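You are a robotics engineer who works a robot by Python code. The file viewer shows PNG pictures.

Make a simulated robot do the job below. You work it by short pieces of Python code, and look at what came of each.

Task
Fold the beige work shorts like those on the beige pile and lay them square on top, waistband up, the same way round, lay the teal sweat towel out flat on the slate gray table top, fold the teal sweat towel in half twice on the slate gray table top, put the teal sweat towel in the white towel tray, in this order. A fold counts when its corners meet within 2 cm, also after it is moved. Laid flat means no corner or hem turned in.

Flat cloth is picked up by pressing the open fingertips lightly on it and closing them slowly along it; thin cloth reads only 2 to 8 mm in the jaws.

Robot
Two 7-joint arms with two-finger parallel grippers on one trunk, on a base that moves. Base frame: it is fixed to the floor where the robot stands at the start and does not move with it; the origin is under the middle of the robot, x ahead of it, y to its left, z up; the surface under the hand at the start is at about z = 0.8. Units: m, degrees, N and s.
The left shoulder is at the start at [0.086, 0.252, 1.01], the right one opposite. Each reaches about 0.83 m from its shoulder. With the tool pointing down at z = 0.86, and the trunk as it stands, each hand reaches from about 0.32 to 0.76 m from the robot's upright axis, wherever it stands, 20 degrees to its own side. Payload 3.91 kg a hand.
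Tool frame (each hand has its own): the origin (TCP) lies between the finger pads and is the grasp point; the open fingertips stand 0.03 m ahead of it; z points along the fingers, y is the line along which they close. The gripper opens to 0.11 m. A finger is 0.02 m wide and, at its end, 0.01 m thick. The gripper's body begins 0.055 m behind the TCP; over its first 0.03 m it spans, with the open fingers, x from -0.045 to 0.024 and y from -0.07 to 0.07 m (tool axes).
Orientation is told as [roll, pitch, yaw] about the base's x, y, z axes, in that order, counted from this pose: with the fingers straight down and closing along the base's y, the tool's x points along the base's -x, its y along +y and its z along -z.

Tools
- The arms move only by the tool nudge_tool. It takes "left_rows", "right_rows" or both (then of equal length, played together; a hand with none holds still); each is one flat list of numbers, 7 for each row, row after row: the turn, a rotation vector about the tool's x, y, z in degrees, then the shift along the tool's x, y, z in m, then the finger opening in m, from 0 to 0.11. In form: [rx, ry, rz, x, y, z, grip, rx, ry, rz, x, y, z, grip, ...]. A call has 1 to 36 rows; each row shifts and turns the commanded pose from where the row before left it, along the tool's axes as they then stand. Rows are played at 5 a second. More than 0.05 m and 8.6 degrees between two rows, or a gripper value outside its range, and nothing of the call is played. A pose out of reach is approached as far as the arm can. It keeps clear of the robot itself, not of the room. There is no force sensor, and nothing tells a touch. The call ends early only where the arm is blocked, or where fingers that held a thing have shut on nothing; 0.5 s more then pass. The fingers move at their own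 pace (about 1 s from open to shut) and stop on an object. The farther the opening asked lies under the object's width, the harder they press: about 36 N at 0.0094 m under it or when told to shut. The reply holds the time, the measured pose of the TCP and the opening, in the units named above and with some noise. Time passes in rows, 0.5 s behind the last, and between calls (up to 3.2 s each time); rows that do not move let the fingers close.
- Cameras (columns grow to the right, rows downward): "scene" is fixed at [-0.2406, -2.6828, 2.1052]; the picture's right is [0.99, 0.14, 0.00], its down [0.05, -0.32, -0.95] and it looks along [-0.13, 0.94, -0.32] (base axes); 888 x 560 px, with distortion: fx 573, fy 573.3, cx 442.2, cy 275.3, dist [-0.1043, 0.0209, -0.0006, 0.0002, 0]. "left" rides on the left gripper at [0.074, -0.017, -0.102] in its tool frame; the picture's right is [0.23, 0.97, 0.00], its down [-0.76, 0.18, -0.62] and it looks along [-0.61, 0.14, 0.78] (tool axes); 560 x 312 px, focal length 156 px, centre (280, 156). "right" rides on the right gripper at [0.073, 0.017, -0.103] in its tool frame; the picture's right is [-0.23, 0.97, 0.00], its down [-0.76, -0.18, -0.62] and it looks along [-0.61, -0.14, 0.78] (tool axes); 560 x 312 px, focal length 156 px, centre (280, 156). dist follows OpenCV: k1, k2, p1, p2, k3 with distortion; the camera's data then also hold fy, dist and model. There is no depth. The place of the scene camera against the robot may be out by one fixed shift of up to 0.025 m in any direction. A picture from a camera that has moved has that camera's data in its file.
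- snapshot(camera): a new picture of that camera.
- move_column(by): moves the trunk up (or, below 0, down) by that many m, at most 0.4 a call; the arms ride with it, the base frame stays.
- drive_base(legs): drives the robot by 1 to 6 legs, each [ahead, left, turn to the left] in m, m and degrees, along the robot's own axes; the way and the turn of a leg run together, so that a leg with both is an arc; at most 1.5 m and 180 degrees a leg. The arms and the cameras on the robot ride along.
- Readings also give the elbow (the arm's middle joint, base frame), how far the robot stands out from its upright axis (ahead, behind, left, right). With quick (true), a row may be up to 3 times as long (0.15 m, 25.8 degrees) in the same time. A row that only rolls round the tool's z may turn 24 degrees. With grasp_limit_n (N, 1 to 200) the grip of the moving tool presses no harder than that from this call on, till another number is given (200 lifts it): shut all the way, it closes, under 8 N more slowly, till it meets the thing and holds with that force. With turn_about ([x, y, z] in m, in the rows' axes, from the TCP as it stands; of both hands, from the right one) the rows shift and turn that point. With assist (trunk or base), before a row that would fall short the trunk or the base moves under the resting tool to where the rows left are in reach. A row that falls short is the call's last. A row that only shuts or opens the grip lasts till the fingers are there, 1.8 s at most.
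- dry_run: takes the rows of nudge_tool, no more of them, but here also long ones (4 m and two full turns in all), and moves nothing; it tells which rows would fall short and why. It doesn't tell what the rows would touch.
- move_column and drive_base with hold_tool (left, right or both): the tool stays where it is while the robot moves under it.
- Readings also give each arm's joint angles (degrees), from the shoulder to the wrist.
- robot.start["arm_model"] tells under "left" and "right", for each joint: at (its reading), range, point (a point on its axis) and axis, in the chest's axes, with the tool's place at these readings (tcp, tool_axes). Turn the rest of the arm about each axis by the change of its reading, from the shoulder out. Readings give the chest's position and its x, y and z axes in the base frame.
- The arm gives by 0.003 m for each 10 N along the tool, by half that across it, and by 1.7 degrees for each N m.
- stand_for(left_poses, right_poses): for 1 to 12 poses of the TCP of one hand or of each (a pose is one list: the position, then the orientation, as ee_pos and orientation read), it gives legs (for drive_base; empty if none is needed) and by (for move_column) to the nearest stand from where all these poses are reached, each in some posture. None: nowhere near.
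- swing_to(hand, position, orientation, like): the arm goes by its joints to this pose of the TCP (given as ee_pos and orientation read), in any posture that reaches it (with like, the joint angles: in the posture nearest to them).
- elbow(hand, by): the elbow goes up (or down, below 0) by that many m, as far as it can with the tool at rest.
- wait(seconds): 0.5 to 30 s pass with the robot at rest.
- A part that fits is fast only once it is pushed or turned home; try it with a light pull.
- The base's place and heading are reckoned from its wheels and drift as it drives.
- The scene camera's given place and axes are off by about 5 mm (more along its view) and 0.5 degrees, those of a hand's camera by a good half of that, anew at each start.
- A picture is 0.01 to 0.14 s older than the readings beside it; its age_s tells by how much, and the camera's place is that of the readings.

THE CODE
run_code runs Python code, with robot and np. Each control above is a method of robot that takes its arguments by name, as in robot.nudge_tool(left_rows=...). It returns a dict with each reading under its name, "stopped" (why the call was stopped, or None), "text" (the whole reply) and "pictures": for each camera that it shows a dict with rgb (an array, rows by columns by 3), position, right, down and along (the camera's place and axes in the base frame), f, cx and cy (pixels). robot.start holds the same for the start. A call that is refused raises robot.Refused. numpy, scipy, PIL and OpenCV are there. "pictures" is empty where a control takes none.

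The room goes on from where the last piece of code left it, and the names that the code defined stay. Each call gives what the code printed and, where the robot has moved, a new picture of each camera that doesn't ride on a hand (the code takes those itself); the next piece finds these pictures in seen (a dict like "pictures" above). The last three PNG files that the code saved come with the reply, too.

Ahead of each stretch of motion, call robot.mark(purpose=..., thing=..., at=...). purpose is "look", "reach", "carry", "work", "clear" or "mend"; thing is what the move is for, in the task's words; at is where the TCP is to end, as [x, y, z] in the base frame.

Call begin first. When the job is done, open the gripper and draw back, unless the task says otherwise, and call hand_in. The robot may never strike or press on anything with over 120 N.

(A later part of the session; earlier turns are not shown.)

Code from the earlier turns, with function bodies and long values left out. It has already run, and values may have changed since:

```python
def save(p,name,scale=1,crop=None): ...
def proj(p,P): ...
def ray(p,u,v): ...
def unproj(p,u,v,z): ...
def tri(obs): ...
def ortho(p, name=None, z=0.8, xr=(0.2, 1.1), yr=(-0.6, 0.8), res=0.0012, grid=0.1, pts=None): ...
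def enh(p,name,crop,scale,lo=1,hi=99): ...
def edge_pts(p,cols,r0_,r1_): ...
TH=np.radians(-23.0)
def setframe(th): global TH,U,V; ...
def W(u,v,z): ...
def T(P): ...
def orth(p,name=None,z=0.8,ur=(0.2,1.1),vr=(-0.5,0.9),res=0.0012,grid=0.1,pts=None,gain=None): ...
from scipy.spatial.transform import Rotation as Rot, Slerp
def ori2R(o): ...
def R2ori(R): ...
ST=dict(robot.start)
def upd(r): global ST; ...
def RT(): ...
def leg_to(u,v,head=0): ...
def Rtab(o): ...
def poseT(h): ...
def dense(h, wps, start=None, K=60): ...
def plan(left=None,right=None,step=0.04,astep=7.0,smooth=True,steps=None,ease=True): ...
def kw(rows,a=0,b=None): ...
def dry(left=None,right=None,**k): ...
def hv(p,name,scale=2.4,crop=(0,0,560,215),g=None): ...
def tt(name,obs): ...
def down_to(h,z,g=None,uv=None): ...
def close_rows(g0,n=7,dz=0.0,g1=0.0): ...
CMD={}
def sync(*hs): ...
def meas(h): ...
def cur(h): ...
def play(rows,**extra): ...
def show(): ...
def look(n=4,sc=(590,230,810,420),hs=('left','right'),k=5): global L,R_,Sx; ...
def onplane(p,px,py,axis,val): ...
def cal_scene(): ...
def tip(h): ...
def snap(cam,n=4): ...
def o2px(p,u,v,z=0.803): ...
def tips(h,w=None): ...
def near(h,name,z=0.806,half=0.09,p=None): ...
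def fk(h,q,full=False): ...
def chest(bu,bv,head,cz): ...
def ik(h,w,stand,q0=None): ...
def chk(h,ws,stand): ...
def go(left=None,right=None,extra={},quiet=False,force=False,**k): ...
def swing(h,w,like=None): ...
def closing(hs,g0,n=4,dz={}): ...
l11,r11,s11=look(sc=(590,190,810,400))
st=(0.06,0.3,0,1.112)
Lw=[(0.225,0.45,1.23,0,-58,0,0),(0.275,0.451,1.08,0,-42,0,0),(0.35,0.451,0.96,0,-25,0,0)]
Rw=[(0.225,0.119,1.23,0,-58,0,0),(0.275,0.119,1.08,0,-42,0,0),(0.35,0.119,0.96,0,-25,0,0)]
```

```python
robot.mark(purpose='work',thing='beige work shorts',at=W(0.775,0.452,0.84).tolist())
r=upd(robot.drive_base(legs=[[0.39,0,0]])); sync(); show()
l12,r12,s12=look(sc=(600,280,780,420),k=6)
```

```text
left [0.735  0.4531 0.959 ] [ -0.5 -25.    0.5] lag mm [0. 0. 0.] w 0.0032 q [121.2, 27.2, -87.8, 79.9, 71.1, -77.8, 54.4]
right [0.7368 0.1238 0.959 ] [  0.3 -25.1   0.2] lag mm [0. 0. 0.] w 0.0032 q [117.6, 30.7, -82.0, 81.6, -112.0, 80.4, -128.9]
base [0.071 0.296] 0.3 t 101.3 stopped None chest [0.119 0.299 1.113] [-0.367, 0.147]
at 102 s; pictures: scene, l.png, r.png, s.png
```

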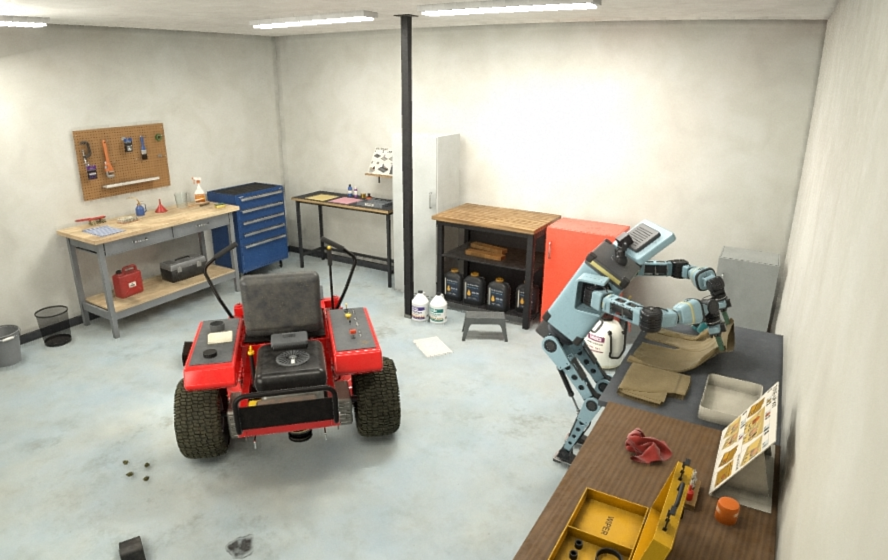

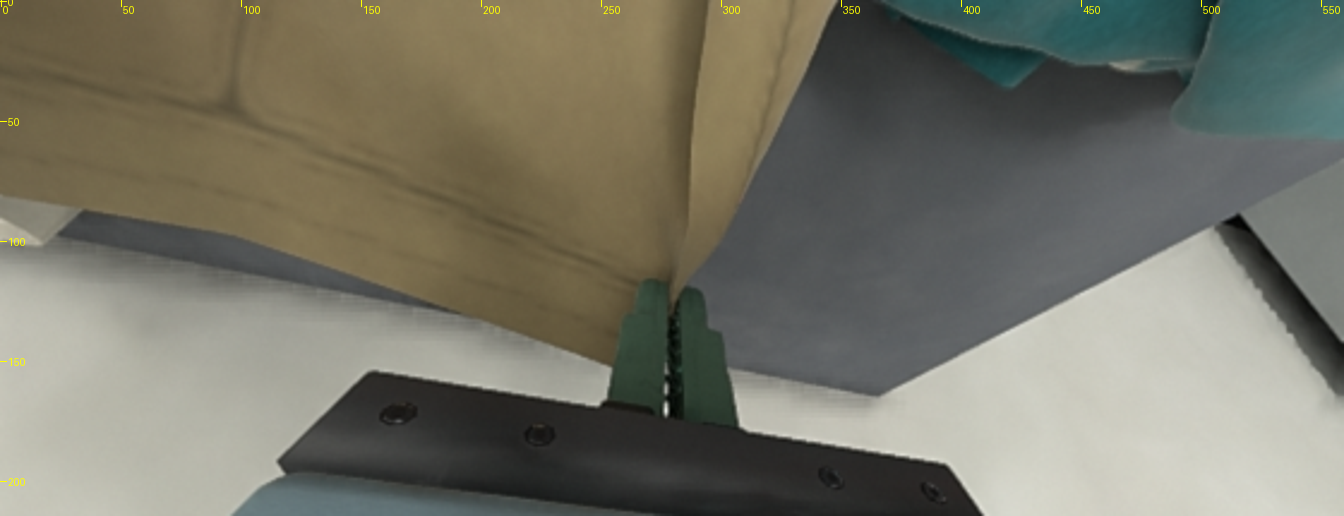

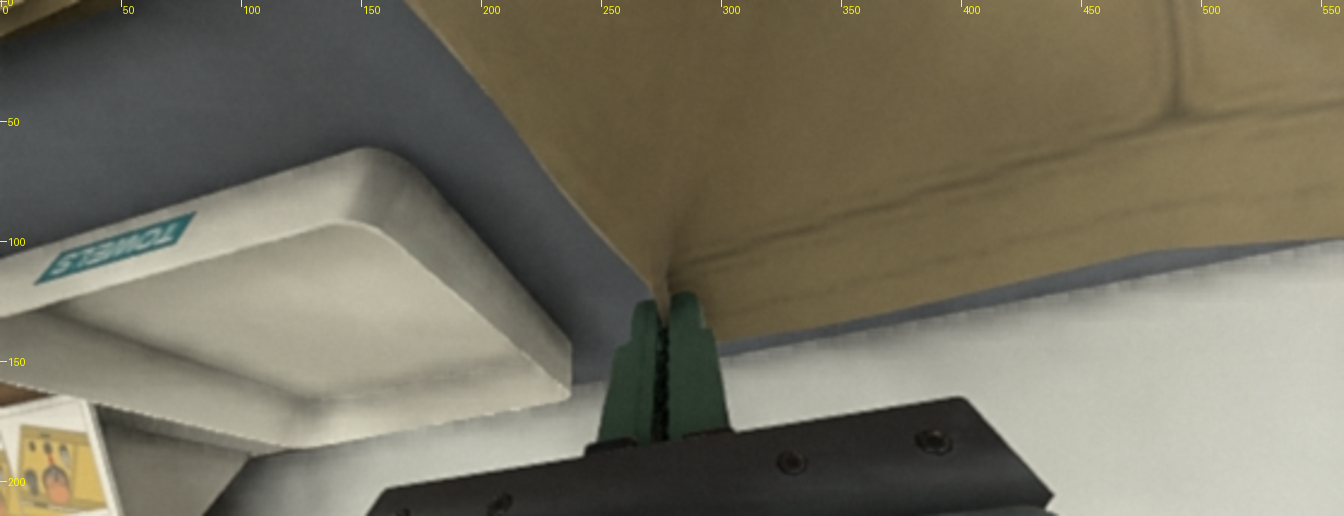

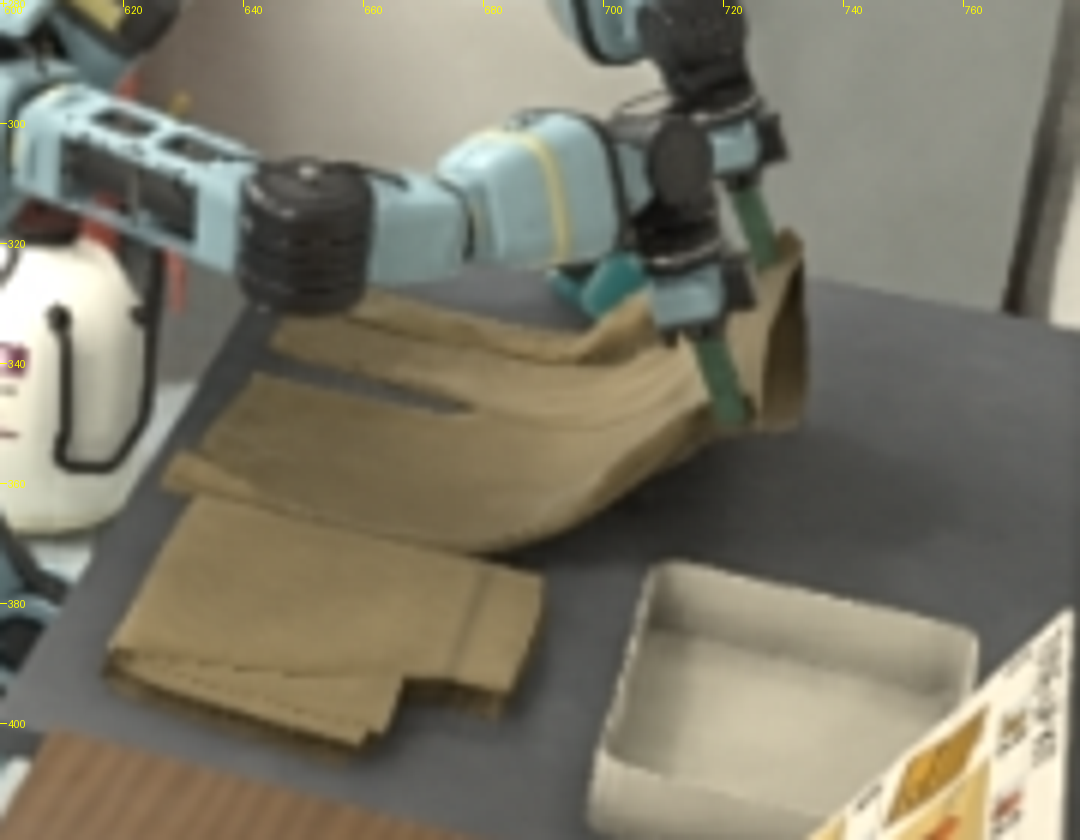

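```python
Lw=[(0.768,0.453,0.925,0,-20,0,0),(0.775,0.453,0.87,0,-14,0,0),(0.774,0.453,0.842,0,-12,0,0)]
Rw=[(0.768,0.123,0.925,0,-20,0,0),(0.775,0.123,0.87,0,-14,0,0),(0.774,0.123,0.845,0,-12,0,0)]
r=go(Lw,Rw,step=0.025)
l13,r13,s13=look(sc=(600,280,780,420),k=6)
```

```text
left [0.7755 0.4526 0.8418] [  0.  -12.2  -0.2] lag mm [ 1.5 -0.4 -0.2] w 0.0032 q [111.0, 12.8, -86.5, 46.8, 75.9, -75.4, 34.6]
right [0.7751 0.1244 0.8445] [  0.2 -12.1   0. ] lag mm [ 1.1  1.4 -0.5] w 0.0032 q [110.0, 17.1, -83.6, 50.4, -105.9, 76.8, -145.7]
base [0.068 0.302] 0.3 t 103.9 stopped None chest [0.121 0.3   1.113] [-0.367, 0.147]
at 104 s; pictures: scene, l.png, r.png, s.png
```

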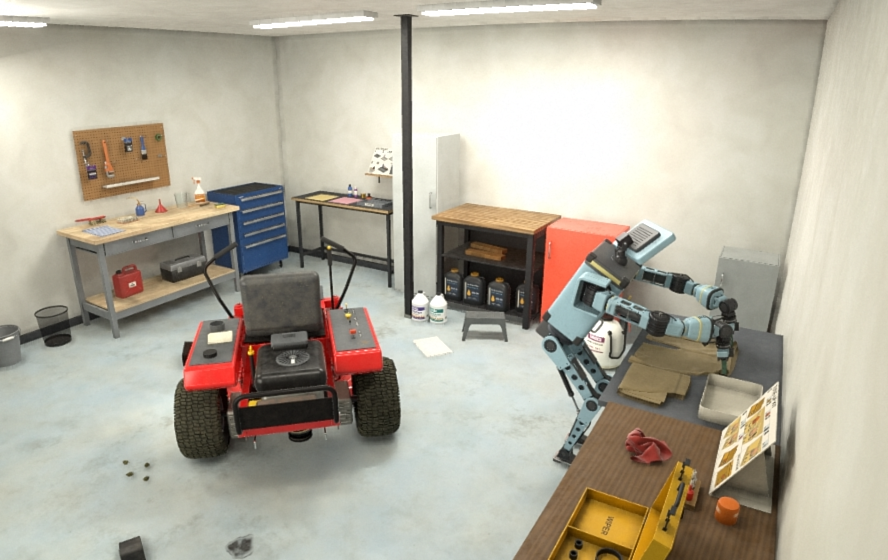

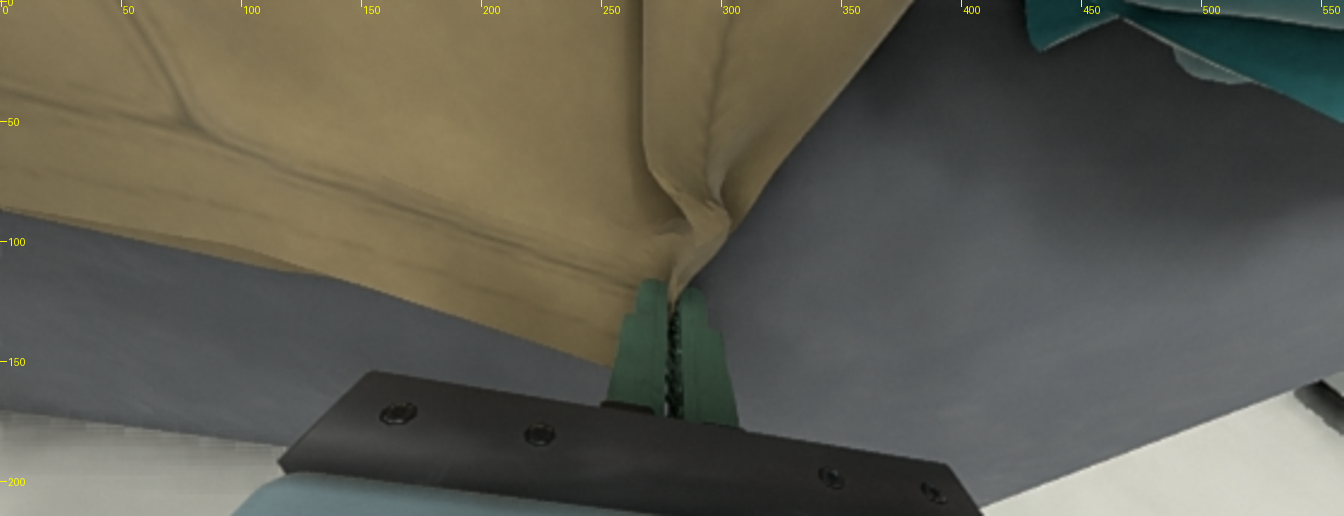

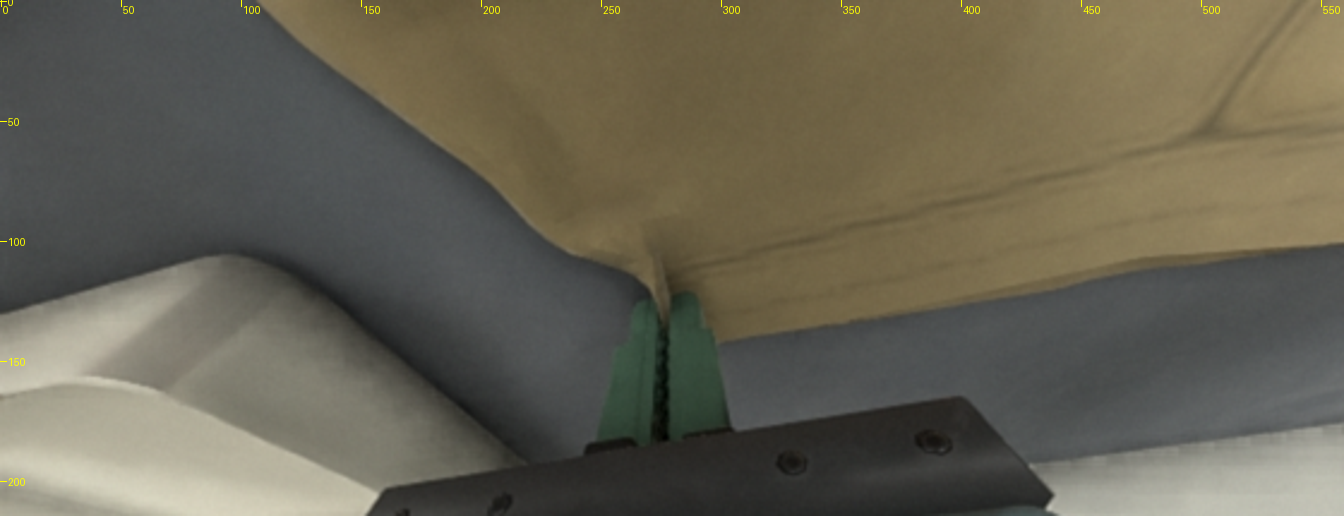

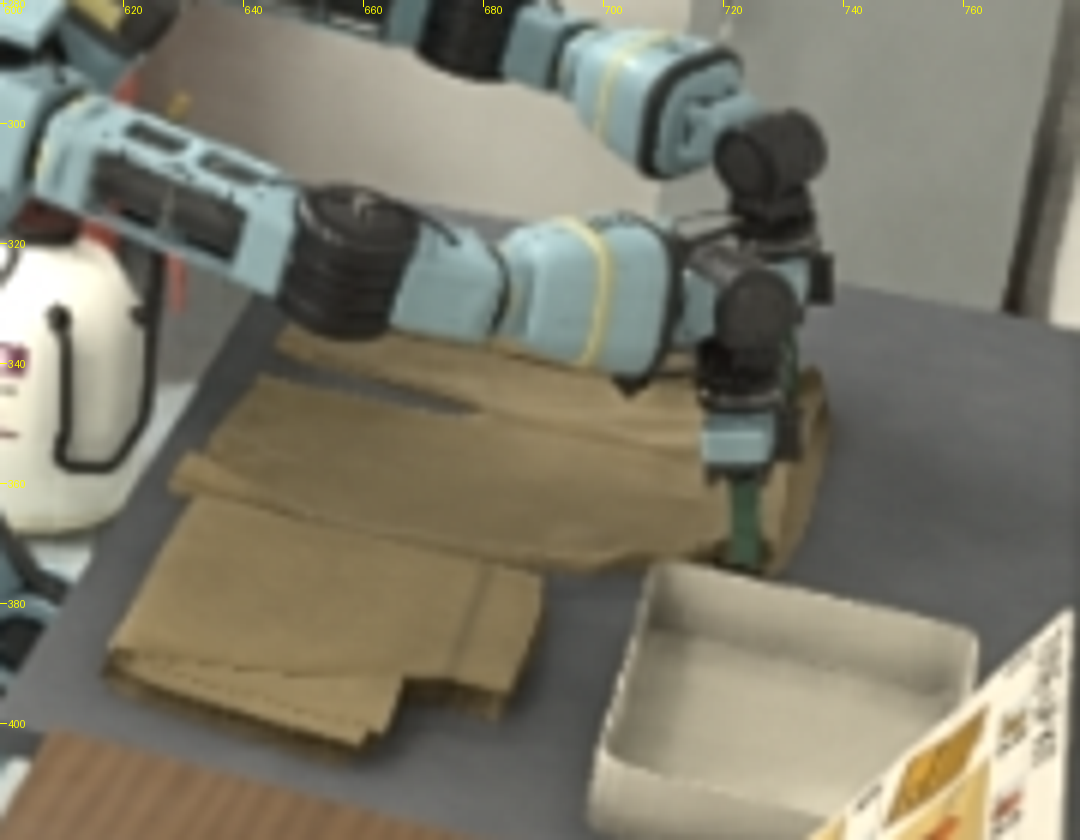

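```python
r=go([(0.785,0.453,0.840,0,-12,0,0)],[(0.785,0.123,0.843,0,-12,0,0)],quiet=True)
robot.mark(purpose='clear',thing='beige work shorts',at=W(0.76,0.455,0.92).tolist())
play({h:np.array([[0,0,0,0,0,0,0.07]],float) for h in('left','right')})
robot.mark(purpose='reach',thing='beige work shorts',at=W(0.42,0.56,1.04).tolist())
Lw=[(0.765,0.455,0.92,0,-12,0,0.07),(0.60,0.52,1.02,0,-4,0,0.07),(0.42,0.57,1.04,0,4,-10,0.07)]
Rw=[(0.765,0.123,0.92,0,-12,0,0.07),(0.62,0.10,1.02,0,-4,0,0.07),(0.47,0.08,1.06,0,8,10,0.07)]
r=go(Lw,Rw); sync()
l14,r14,s14=look(sc=(600,280,780,420),k=6)
orth(l14,'l.png',z=0.803,ur=(0.28,0.9),vr=(-0.1,0.8),res=0.0007,grid=0.05,gain=(30,190))
orth(r14,'r.png',z=0.803,ur=(0.28,0.9),vr=(-0.35,0.65),res=0.0007,grid=0.05,gain=(30,190))
```

```text
left [0.4216 0.5701 1.0396] [-0.1  4.  -9.9] lag mm [ 1.6  0.1 -0.4] w 0.0703 q [129.8, 63.0, -75.6, 130.4, 113.0, -106.5, 61.3]
right [0.4711 0.0797 1.0604] [-0.1  7.9  9.8] lag mm [ 1.1 -0.3  0.4] w 0.07 q [138.8, 50.0, -86.6, 116.8, -63.5, 104.3, -119.0]
base [0.068 0.302] 0.3 t 109.0 stopped None chest [0.121 0.3   1.113] [-0.367, 0.147]
at 109 s; pictures: scene, s.png, l.png, r.png
```

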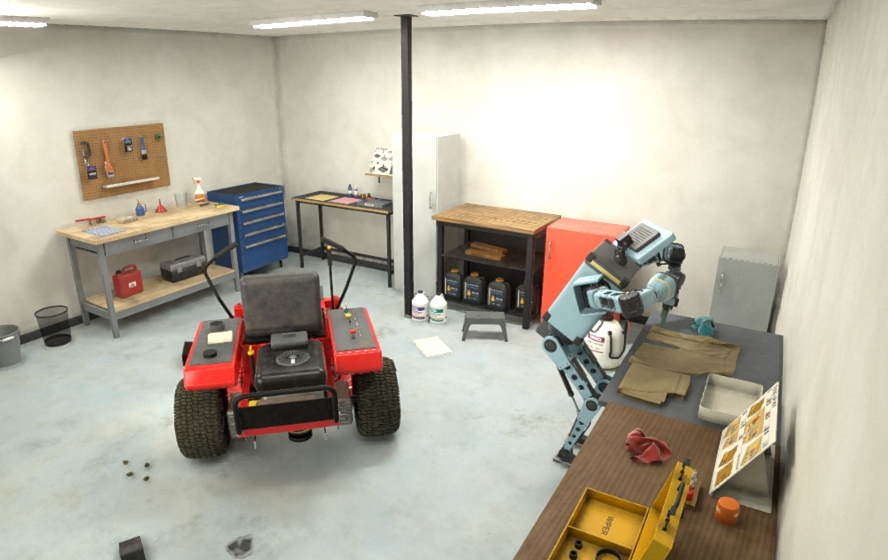

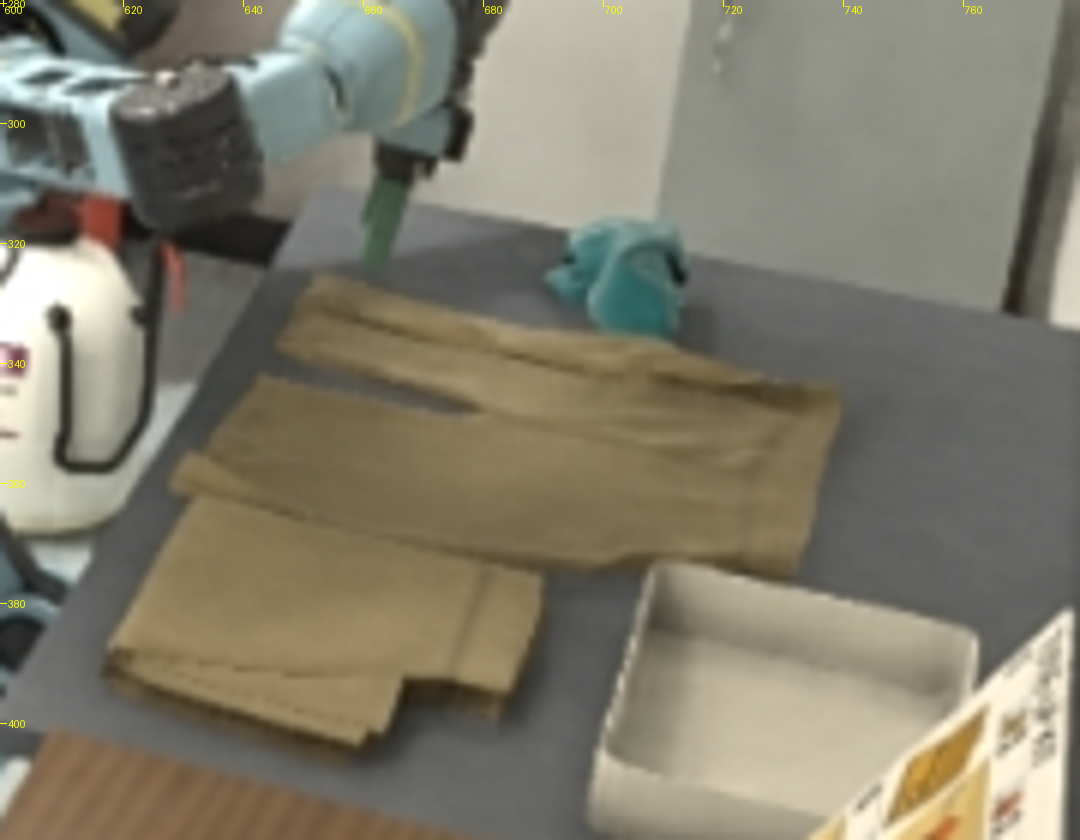

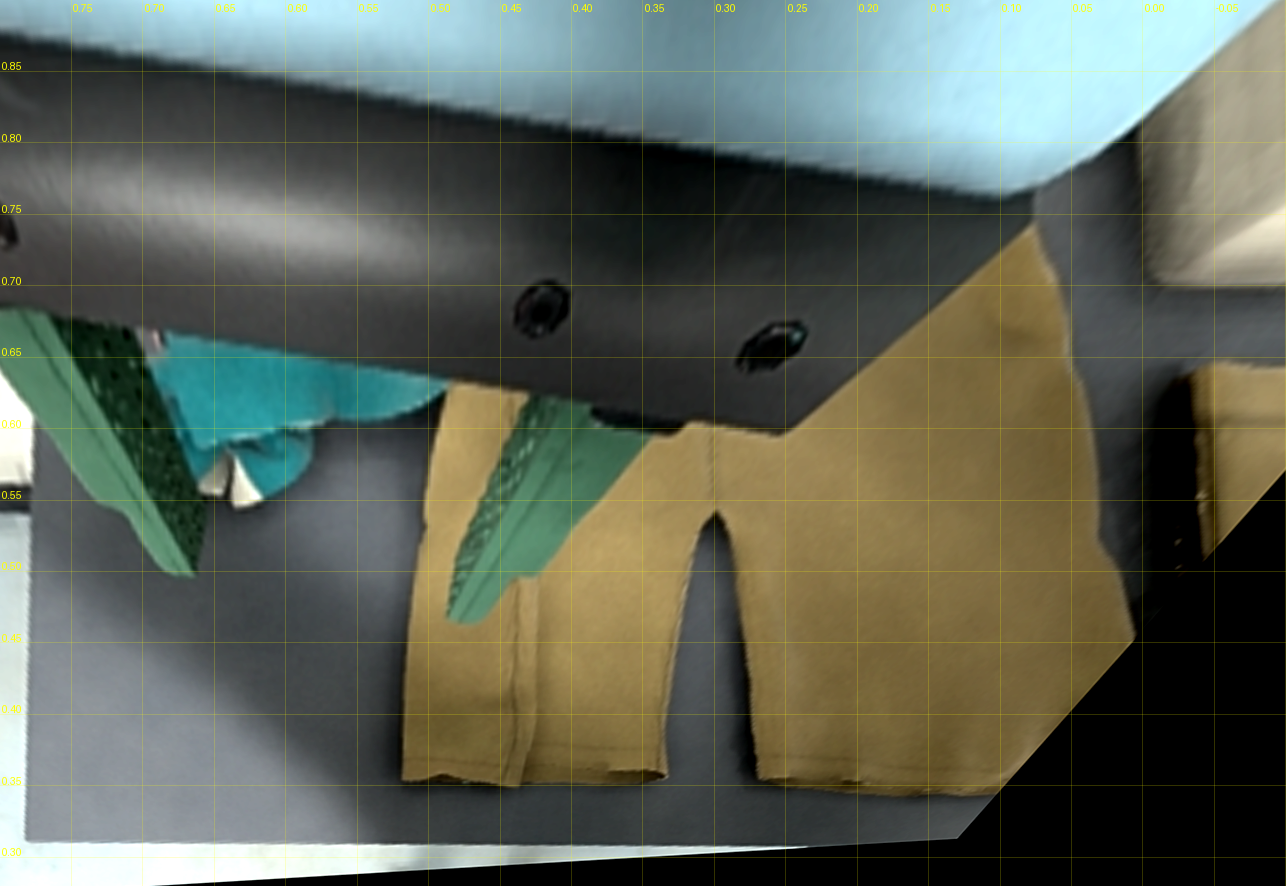

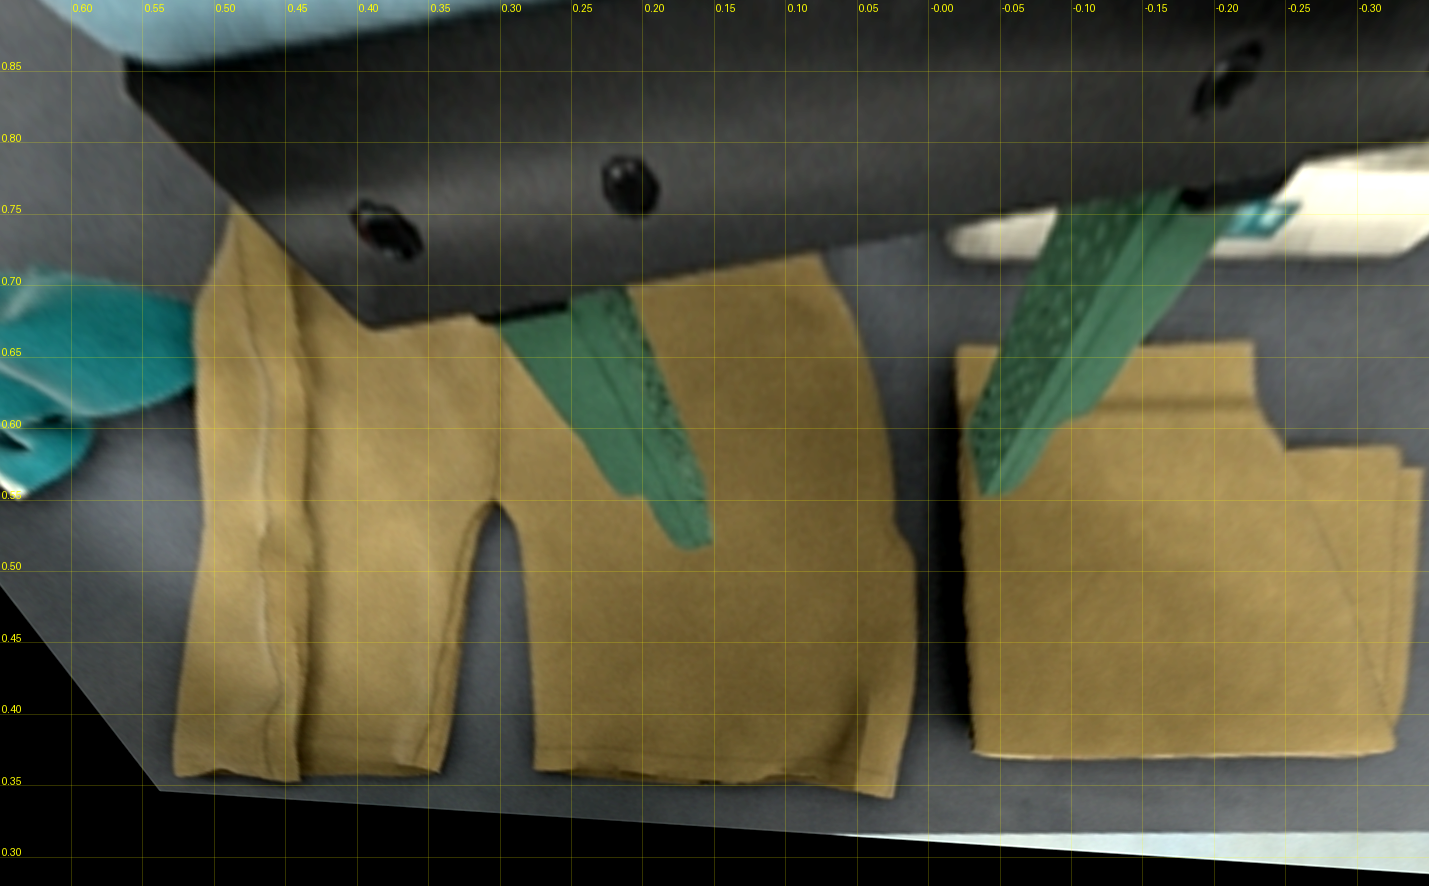

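```python
l14=snap('left',10);r14=snap('right',10);s14=snap('scene',10)
hv(l14,'l.png',5,(60,0,320,170),g=(60,190)); hv(r14,'r.png',4,(230,20,560,200),g=(60,190))
orth(s14,'s.png',z=0.803,ur=(0.28,0.9),vr=(-0.35,0.8),res=0.0009,grid=0.05,gain=(30,190))
```

```text
at 109 s; pictures: l.png, r.png, s.png
```

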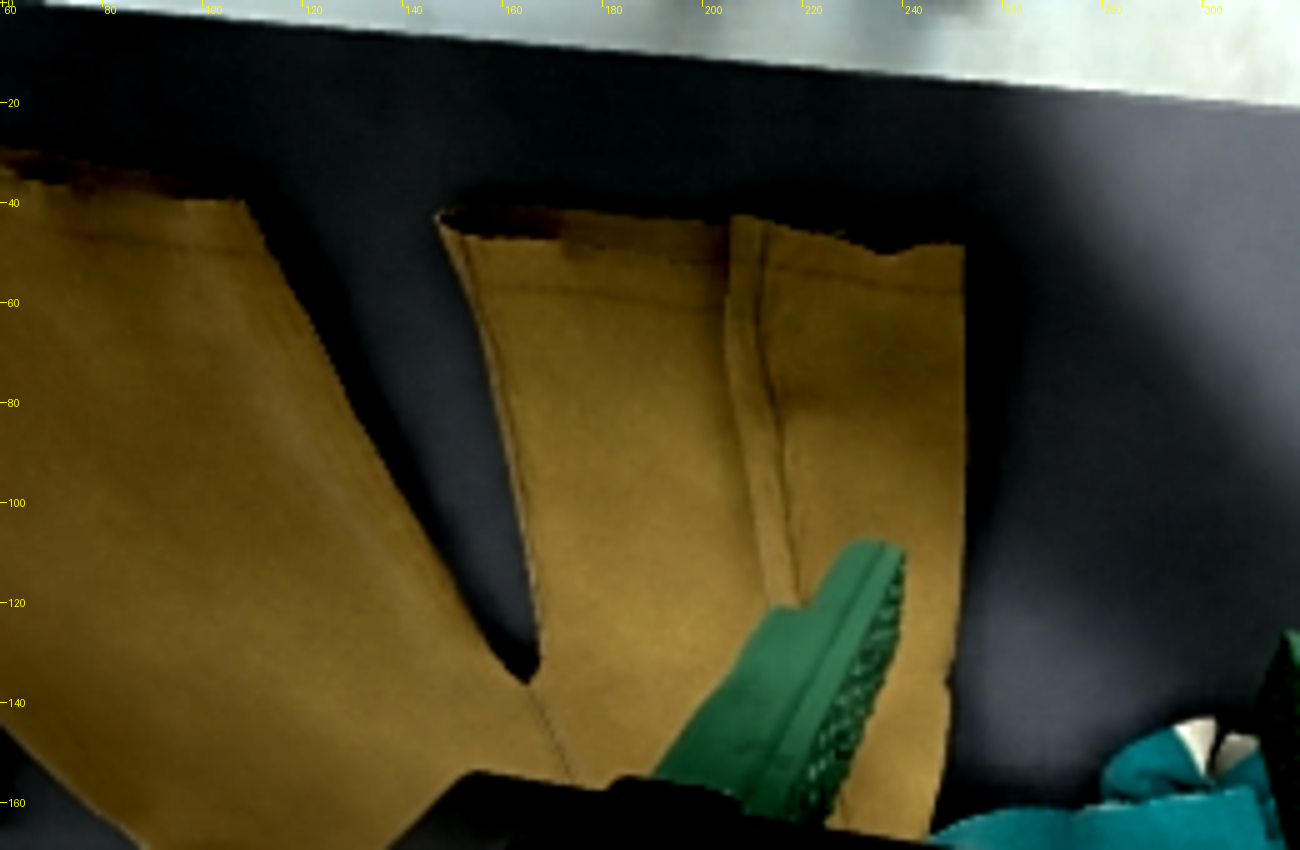

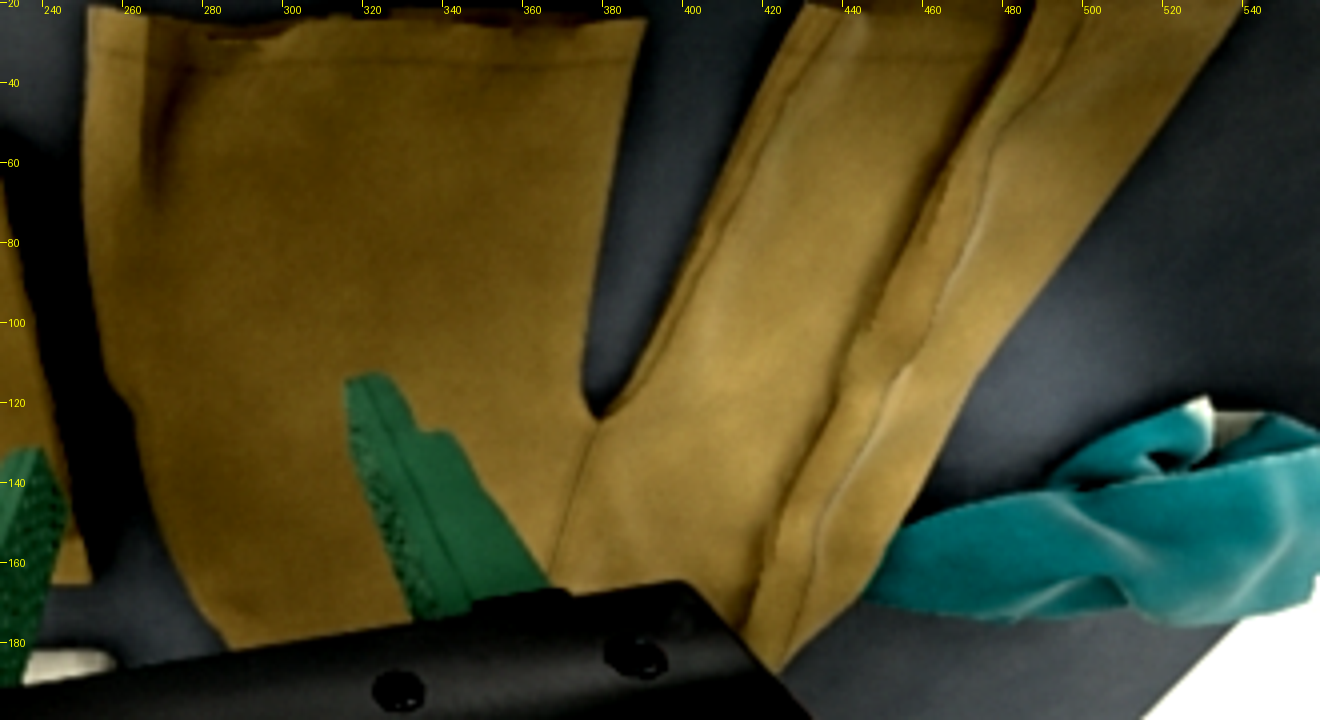

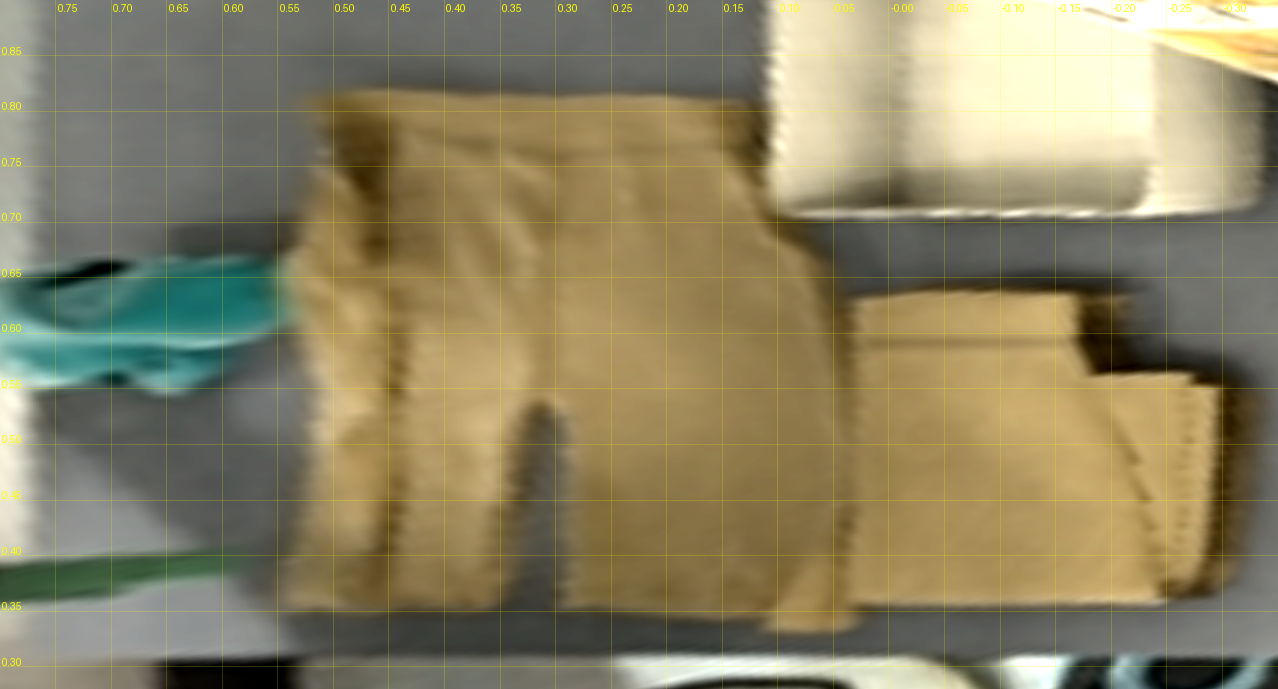

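```python
def stand_now():
    b=ST['robot x, y, heading']; bt=T([b[0],b[1],0]); return (bt[0],bt[1],b[2]-np.degrees(TH))
def emu(w,stand):
    s=stand_now(); Rz=Rot.from_euler('z',s[2]-stand[2],degrees=True).as_matrix()
    p=Rz@(np.array(w[:3])-np.array([stand[0],stand[1],0]))+np.array([s[0],s[1],0])
    return (p,Rz@ori2R(w[3:6]),w[6] if len(w)>6 else 0.05)
def longrows(h,ws):
    p,R=CMD[h]; rows=[]
    for w in ws:
        P,Rn,g=(W(*w[0]),RT()@w[1],w[2]) if len(w)==3 else (W(*w[:3]),Rtab(w[3:6]),w[6])
        rows+= [*np.degrees(Rot.from_matrix(R.T@Rn).as_rotvec()),*(R.T@(P-p)),g]; p,R=P,Rn
    return [float(x) for x in rows]
def test(Ls,Rs):
    k={}
    if Ls: k['left_rows']=longrows('left',Ls)
    if Rs: k['right_rows']=longrows('right',Rs)
    return robot.dry_run(**k)['text']
for s1,s2 in [((0.07,0.38,0),(0.07,0.05,0)),((0.05,0.42,0),(0.05,0.05,0)),((0.07,0.30,20),(0.07,-0.05,20)),((0.07,0.25,30),(0.07,-0.1,30))]:
    d=s1[1]-s2[1]
    Ls=[emu((0.39,0.445,0.90,0,0,0),s1),emu((0.39,0.445,0.832,0,0,0),s1),emu((0.39,0.44,1.0,0,0,0),s1),emu((0.39,0.44-d,1.0,0,0,0),s2),emu((0.39,0.03,0.84,0,0,0),s2)]
    Rs=[emu((0.775,0.45,0.90,0,-25,0),s1),emu((0.775,0.45,0.832,0,-25,0),s1),emu((0.775,0.46,0.96,0,-25,0),s1),emu((0.775,0.46-d,0.96,0,-25,0),s2),emu((0.775,0.12,0.84,0,-25,0),s2)]
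    print(s1,test(Ls,Rs))
```

```text
(0.07, 0.38, 0) right hand would fall short: row 1, 2, 3, 4, 5 (row 1: the arm would meet the robot's body; short by 0.013 m and 1.0 degrees; the last pose is in reach with the trunk moved by -0.1 m; with assist the robot looks for a place from which the rows are in reach)
(0.05, 0.42, 0) right hand would fall short: row 1, 2, 3, 4, 5 (row 1: the arm would meet the robot's body; short by 0.003 m and 0.0 degrees; no clear posture reaches the last pose from here; it does with the base 0.1 m ahead and 0.0 to the left; with assist the robot looks for a place from which the rows are in reach)
(0.07, 0.3, 20) every row is in reach
(0.07, 0.25, 30) every row is in reach
at 109 s; pictures: scene
```

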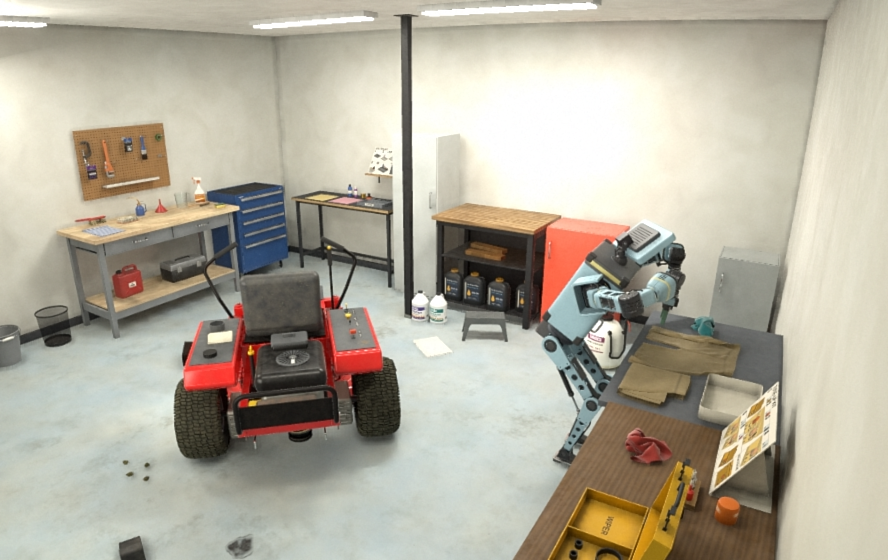

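```python
for s1,d in [((0.06,0.30,20),0.26),((0.06,0.27,20),0.26),((0.06,0.25,25),0.26),((0.05,0.22,30),0.26),((0.04,0.20,35),0.26)]:
    s2=(s1[0],s1[1]-d,s1[2])
    L1=[(0.385,0.445,0.90,0,0,0),(0.385,0.445,0.832,0,0,0),(0.39,0.39,1.01,0,0,0)]; L2=[(0.39,0.39-d,1.01,0,0,0),(0.385,0.03,0.84,0,0,0)]
    R1=[(0.78,0.45,0.90,0,-20,0),(0.78,0.45,0.832,0,-20,0),(0.78,0.42,0.925,0,-20,0)]; R2=[(0.78,0.42-d,0.925,0,-20,0),(0.78,0.125,0.84,0,-20,0)]
    print(s1,test([emu(w,s1) for w in L1]+[emu(w,s2) for w in L2],[emu(w,s1) for w in R1]+[emu(w,s2) for w in R2]))
    chk('left',L1[1:],(*s1,1.113));chk('left',L2[1:],(*s2,1.113));chk('right',R1[1:2],(*s1,1.113));chk('right',R2[1:],(*s2,1.113))
```

```text
(0.06, 0.3, 20) every row is in reach
   left [0.385, 0.445, 0.832, 0.0, 0.0, 0.0] OK  [108, 19, -97, 119, 78, -86, 81] elb [0.31 0.74 1.05] wr [0.38 0.45 1.02]
   left [0.39, 0.39, 1.01, 0.0, 0.0, 0.0] OK  [125, 9, -80, 113, 101, -98, 86] elb [0.34 0.69 1.15] wr [0.39 0.39 1.2 ]
   left [0.385, 0.03, 0.84, 0.0, 0.0, 0.0] OK  [109, -8, -97, 102, 81, -86, 91] elb [0.36 0.34 1.05] wr [0.38 0.03 1.03]
   right [0.78, 0.45, 0.832, 0.0, -20.0, 0.0] OK  [110, -1, -97, 31, -105, 69, -124] elb [0.5  0.23 1.06] wr [0.72 0.45 1.01]
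   right [0.78, 0.125, 0.84, 0.0, -20.0, 0.0] OK  [112, 16, -96, 55, -108, 71, -116] elb [ 0.53 -0.12  1.07] wr [0.72 0.12 1.02]
(0.06, 0.27, 20) right hand would fall short: row 2 (row 2: the arm is stretched; short by 0.008 m and 0.0 degrees; another posture of the arm reaches the last pose; with assist the robot looks for a place from which the rows are in reach)
   left [0.385, 0.445, 0.832, 0.0, 0.0, 0.0] OK  [108, 24, -97, 121, 78, -85, 78] elb [0.29 0.74 1.05] wr [0.38 0.45 1.02]
   left [0.39, 0.39, 1.01, 0.0, 0.0, 0.0] OK  [125, 14, -80, 115, 102, -97, 83] elb [0.32 0.69 1.16] wr [0.39 0.39 1.2 ]
   left [0.385, 0.03, 0.84, 0.0, 0.0, 0.0] OK  [109, -3, -97, 107, 80, -86, 90] elb [0.36 0.34 1.05] wr [0.38 0.03 1.03]
   right [0.78, 0.45, 0.832, 0.0, -20.0, 0.0] ERR 7 [109, -8, -94, 20, -107, 67, -127] elb [0.48 0.24 1.06] wr [0.71 0.44 1.01]
   right [0.78, 0.125, 0.84, 0.0, -20.0, 0.0] OK  [111, 9, -97, 46, -107, 70, -118] elb [ 0.53 -0.11  1.07] wr [0.72 0.12 1.02]
(0.06, 0.25, 25) every row is in reach
   left [0.385, 0.445, 0.832, 0.0, 0.0, 0.0] OK  [109, 22, -97, 117, 79, -85, 71] elb [0.26 0.72 1.06] wr [0.38 0.45 1.02]
   left [0.39, 0.39, 1.01, 0.0, 0.0, 0.0] OK  [125, 12, -81, 112, 102, -97, 77] elb [0.29 0.68 1.16] wr [0.39 0.39 1.2 ]
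   left [0.385, 0.03, 0.84, 0.0, 0.0, 0.0] OK  [109, -4, -97, 105, 81, -86, 85] elb [0.33 0.33 1.06] wr [0.38 0.03 1.03]
   right [0.78, 0.45, 0.832, 0.0, -20.0, 0.0] OK  [110, -4, -97, 21, -103, 69, -125] elb [0.5  0.24 1.06] wr [0.72 0.45 1.01]
   right [0.78, 0.125, 0.84, 0.0, -20.0, 0.0] OK  [112, 16, -97, 52, -108, 72, -113] elb [ 0.55 -0.13  1.07] wr [0.72 0.12 1.02]
(0.05, 0.22, 30) every row is in reach
   left [0.385, 0.445, 0.832, 0.0, 0.0, 0.0] OK  [109, 19, -96, 111, 80, -84, 62] elb [0.22 0.7  1.06] wr [0.38 0.45 1.02]
   left [0.39, 0.39, 1.01, 0.0, 0.0, 0.0] OK  [126, 10, -82, 107, 101, -97, 68] elb [0.25 0.66 1.16] wr [0.39 0.39 1.2 ]
   left [0.385, 0.03, 0.84, 0.0, 0.0, 0.0] OK  [110, -5, -97, 102, 81, -86, 78] elb [0.29 0.32 1.06] wr [0.38 0.03 1.03]
   right [0.78, 0.45, 0.832, 0.0, -20.0, 0.0] ERR 3 [109, -1, -95, 20, -104, 68, -124] elb [0.5  0.23 1.06] wr [0.71 0.45 1.01]
   right [0.78, 0.125, 0.84, 0.0, -20.0, 0.0] OK  [112, 18, -97, 51, -107, 72, -113] elb [ 0.55 -0.13  1.07] wr [0.72 0.12 1.02]
(0.04, 0.2, 35) every row is in reach
   left [0.385, 0.445, 0.832, 0.0, 0.0, 0.0] OK  [110, 15, -96, 103, 81, -84, 54] elb [0.18 0.68 1.06] wr [0.38 0.45 1.02]
   left [0.39, 0.39, 1.01, 0.0, 0.0, 0.0] OK  [125, 7, -82, 101, 100, -97, 60] elb [0.21 0.64 1.16] wr [0.39 0.39 1.2 ]
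   left [0.385, 0.03, 0.84, 0.0, 0.0, 0.0] OK  [110, -8, -97, 97, 82, -85, 70] elb [0.25 0.31 1.06] wr [0.38 0.03 1.03]
   right [0.78, 0.45, 0.832, 0.0, -20.0, 0.0] OK  [109, 3, -96, 20, -104, 69, -124] elb [0.5  0.23 1.06] wr [0.71 0.45 1.01]
   right [0.78, 0.125, 0.84, 0.0, -20.0, 0.0] OK  [112, 23, -96, 52, -108, 72, -111] elb [ 0.56 -0.13  1.07] wr [0.72 0.12 1.02]
at 109 s; pictures: scene
```

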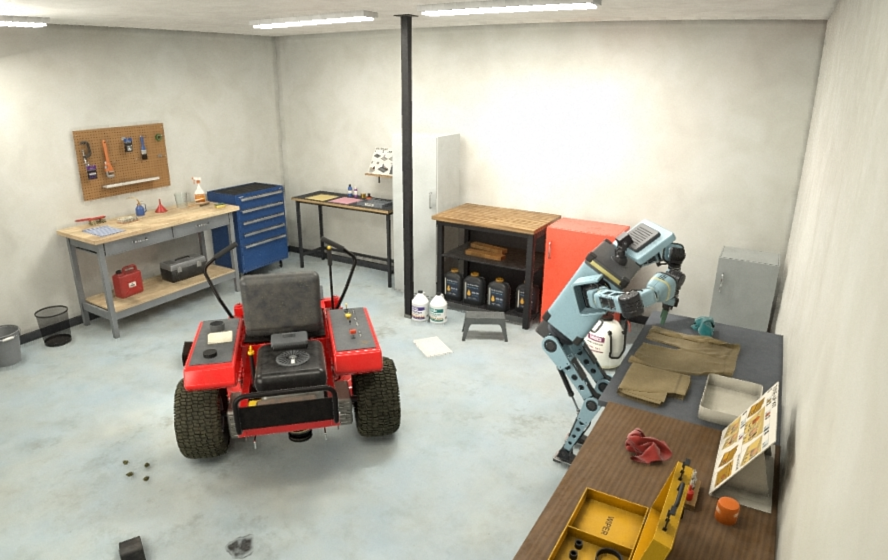

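```python
robot.mark(purpose='reach',thing='beige work shorts',at=W(0.78,0.45,0.832).tolist())
r=upd(robot.drive_base(legs=[leg_to(0.078,0.30,22)])); sync(); show()
Lw=[(0.385,0.45,0.915,0,0,0,0.05)]
Rw=[(0.70,0.34,0.99,0,-14,0,0.05)]
r=go(Lw,Rw); sync()
l15=snap('left',6);r15=snap('right',6)
orth(l15,'l.png',z=0.808,ur=(0.30,0.56),vr=(0.22,0.60),res=0.0003,grid=0.02,gain=(30,170),pts=tips('left'))
orth(r15,'r.png',z=0.808,ur=(0.62,0.88),vr=(0.03,0.58),res=0.0004,grid=0.02,gain=(30,190))
hv(r15,'s.png')
```

```text
left [0.3021 0.6819 1.0397] [-0.1  4.1 12.3] lag mm [0. 0. 0.] w 0.0703 q [129.7, 63.0, -75.6, 130.3, 113.0, -106.5, 61.1]
right [0.5339 0.2465 1.0601] [ 0.  8. 32.] lag mm [0. 0. 0.] w 0.07 q [138.8, 49.9, -86.6, 116.6, -63.4, 104.4, -119.0]
base [0.077 0.295] 22.5 t 110.6 stopped None chest [0.126 0.317 1.113] [-0.368, 0.147]
left [0.3847 0.4506 0.9138] [-0.1  0.   0.4] lag mm [-0.3  0.6 -1.2] w 0.0514 q [117.7, 18.2, -89.1, 123.6, 89.0, -91.1, 83.2]
right [0.6998 0.3412 0.9892] [ -0.1 -13.9   0.2] lag mm [-0.2  1.2 -0.8] w 0.0511 q [131.0, 35.2, -95.3, 91.7, -94.1, 88.5, -101.4]
base [0.077 0.295] 22.5 t 112.6 stopped None chest [0.126 0.318 1.116] [-0.368, 0.147]
at 113 s; pictures: scene, l.png, r.png, s.png
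```

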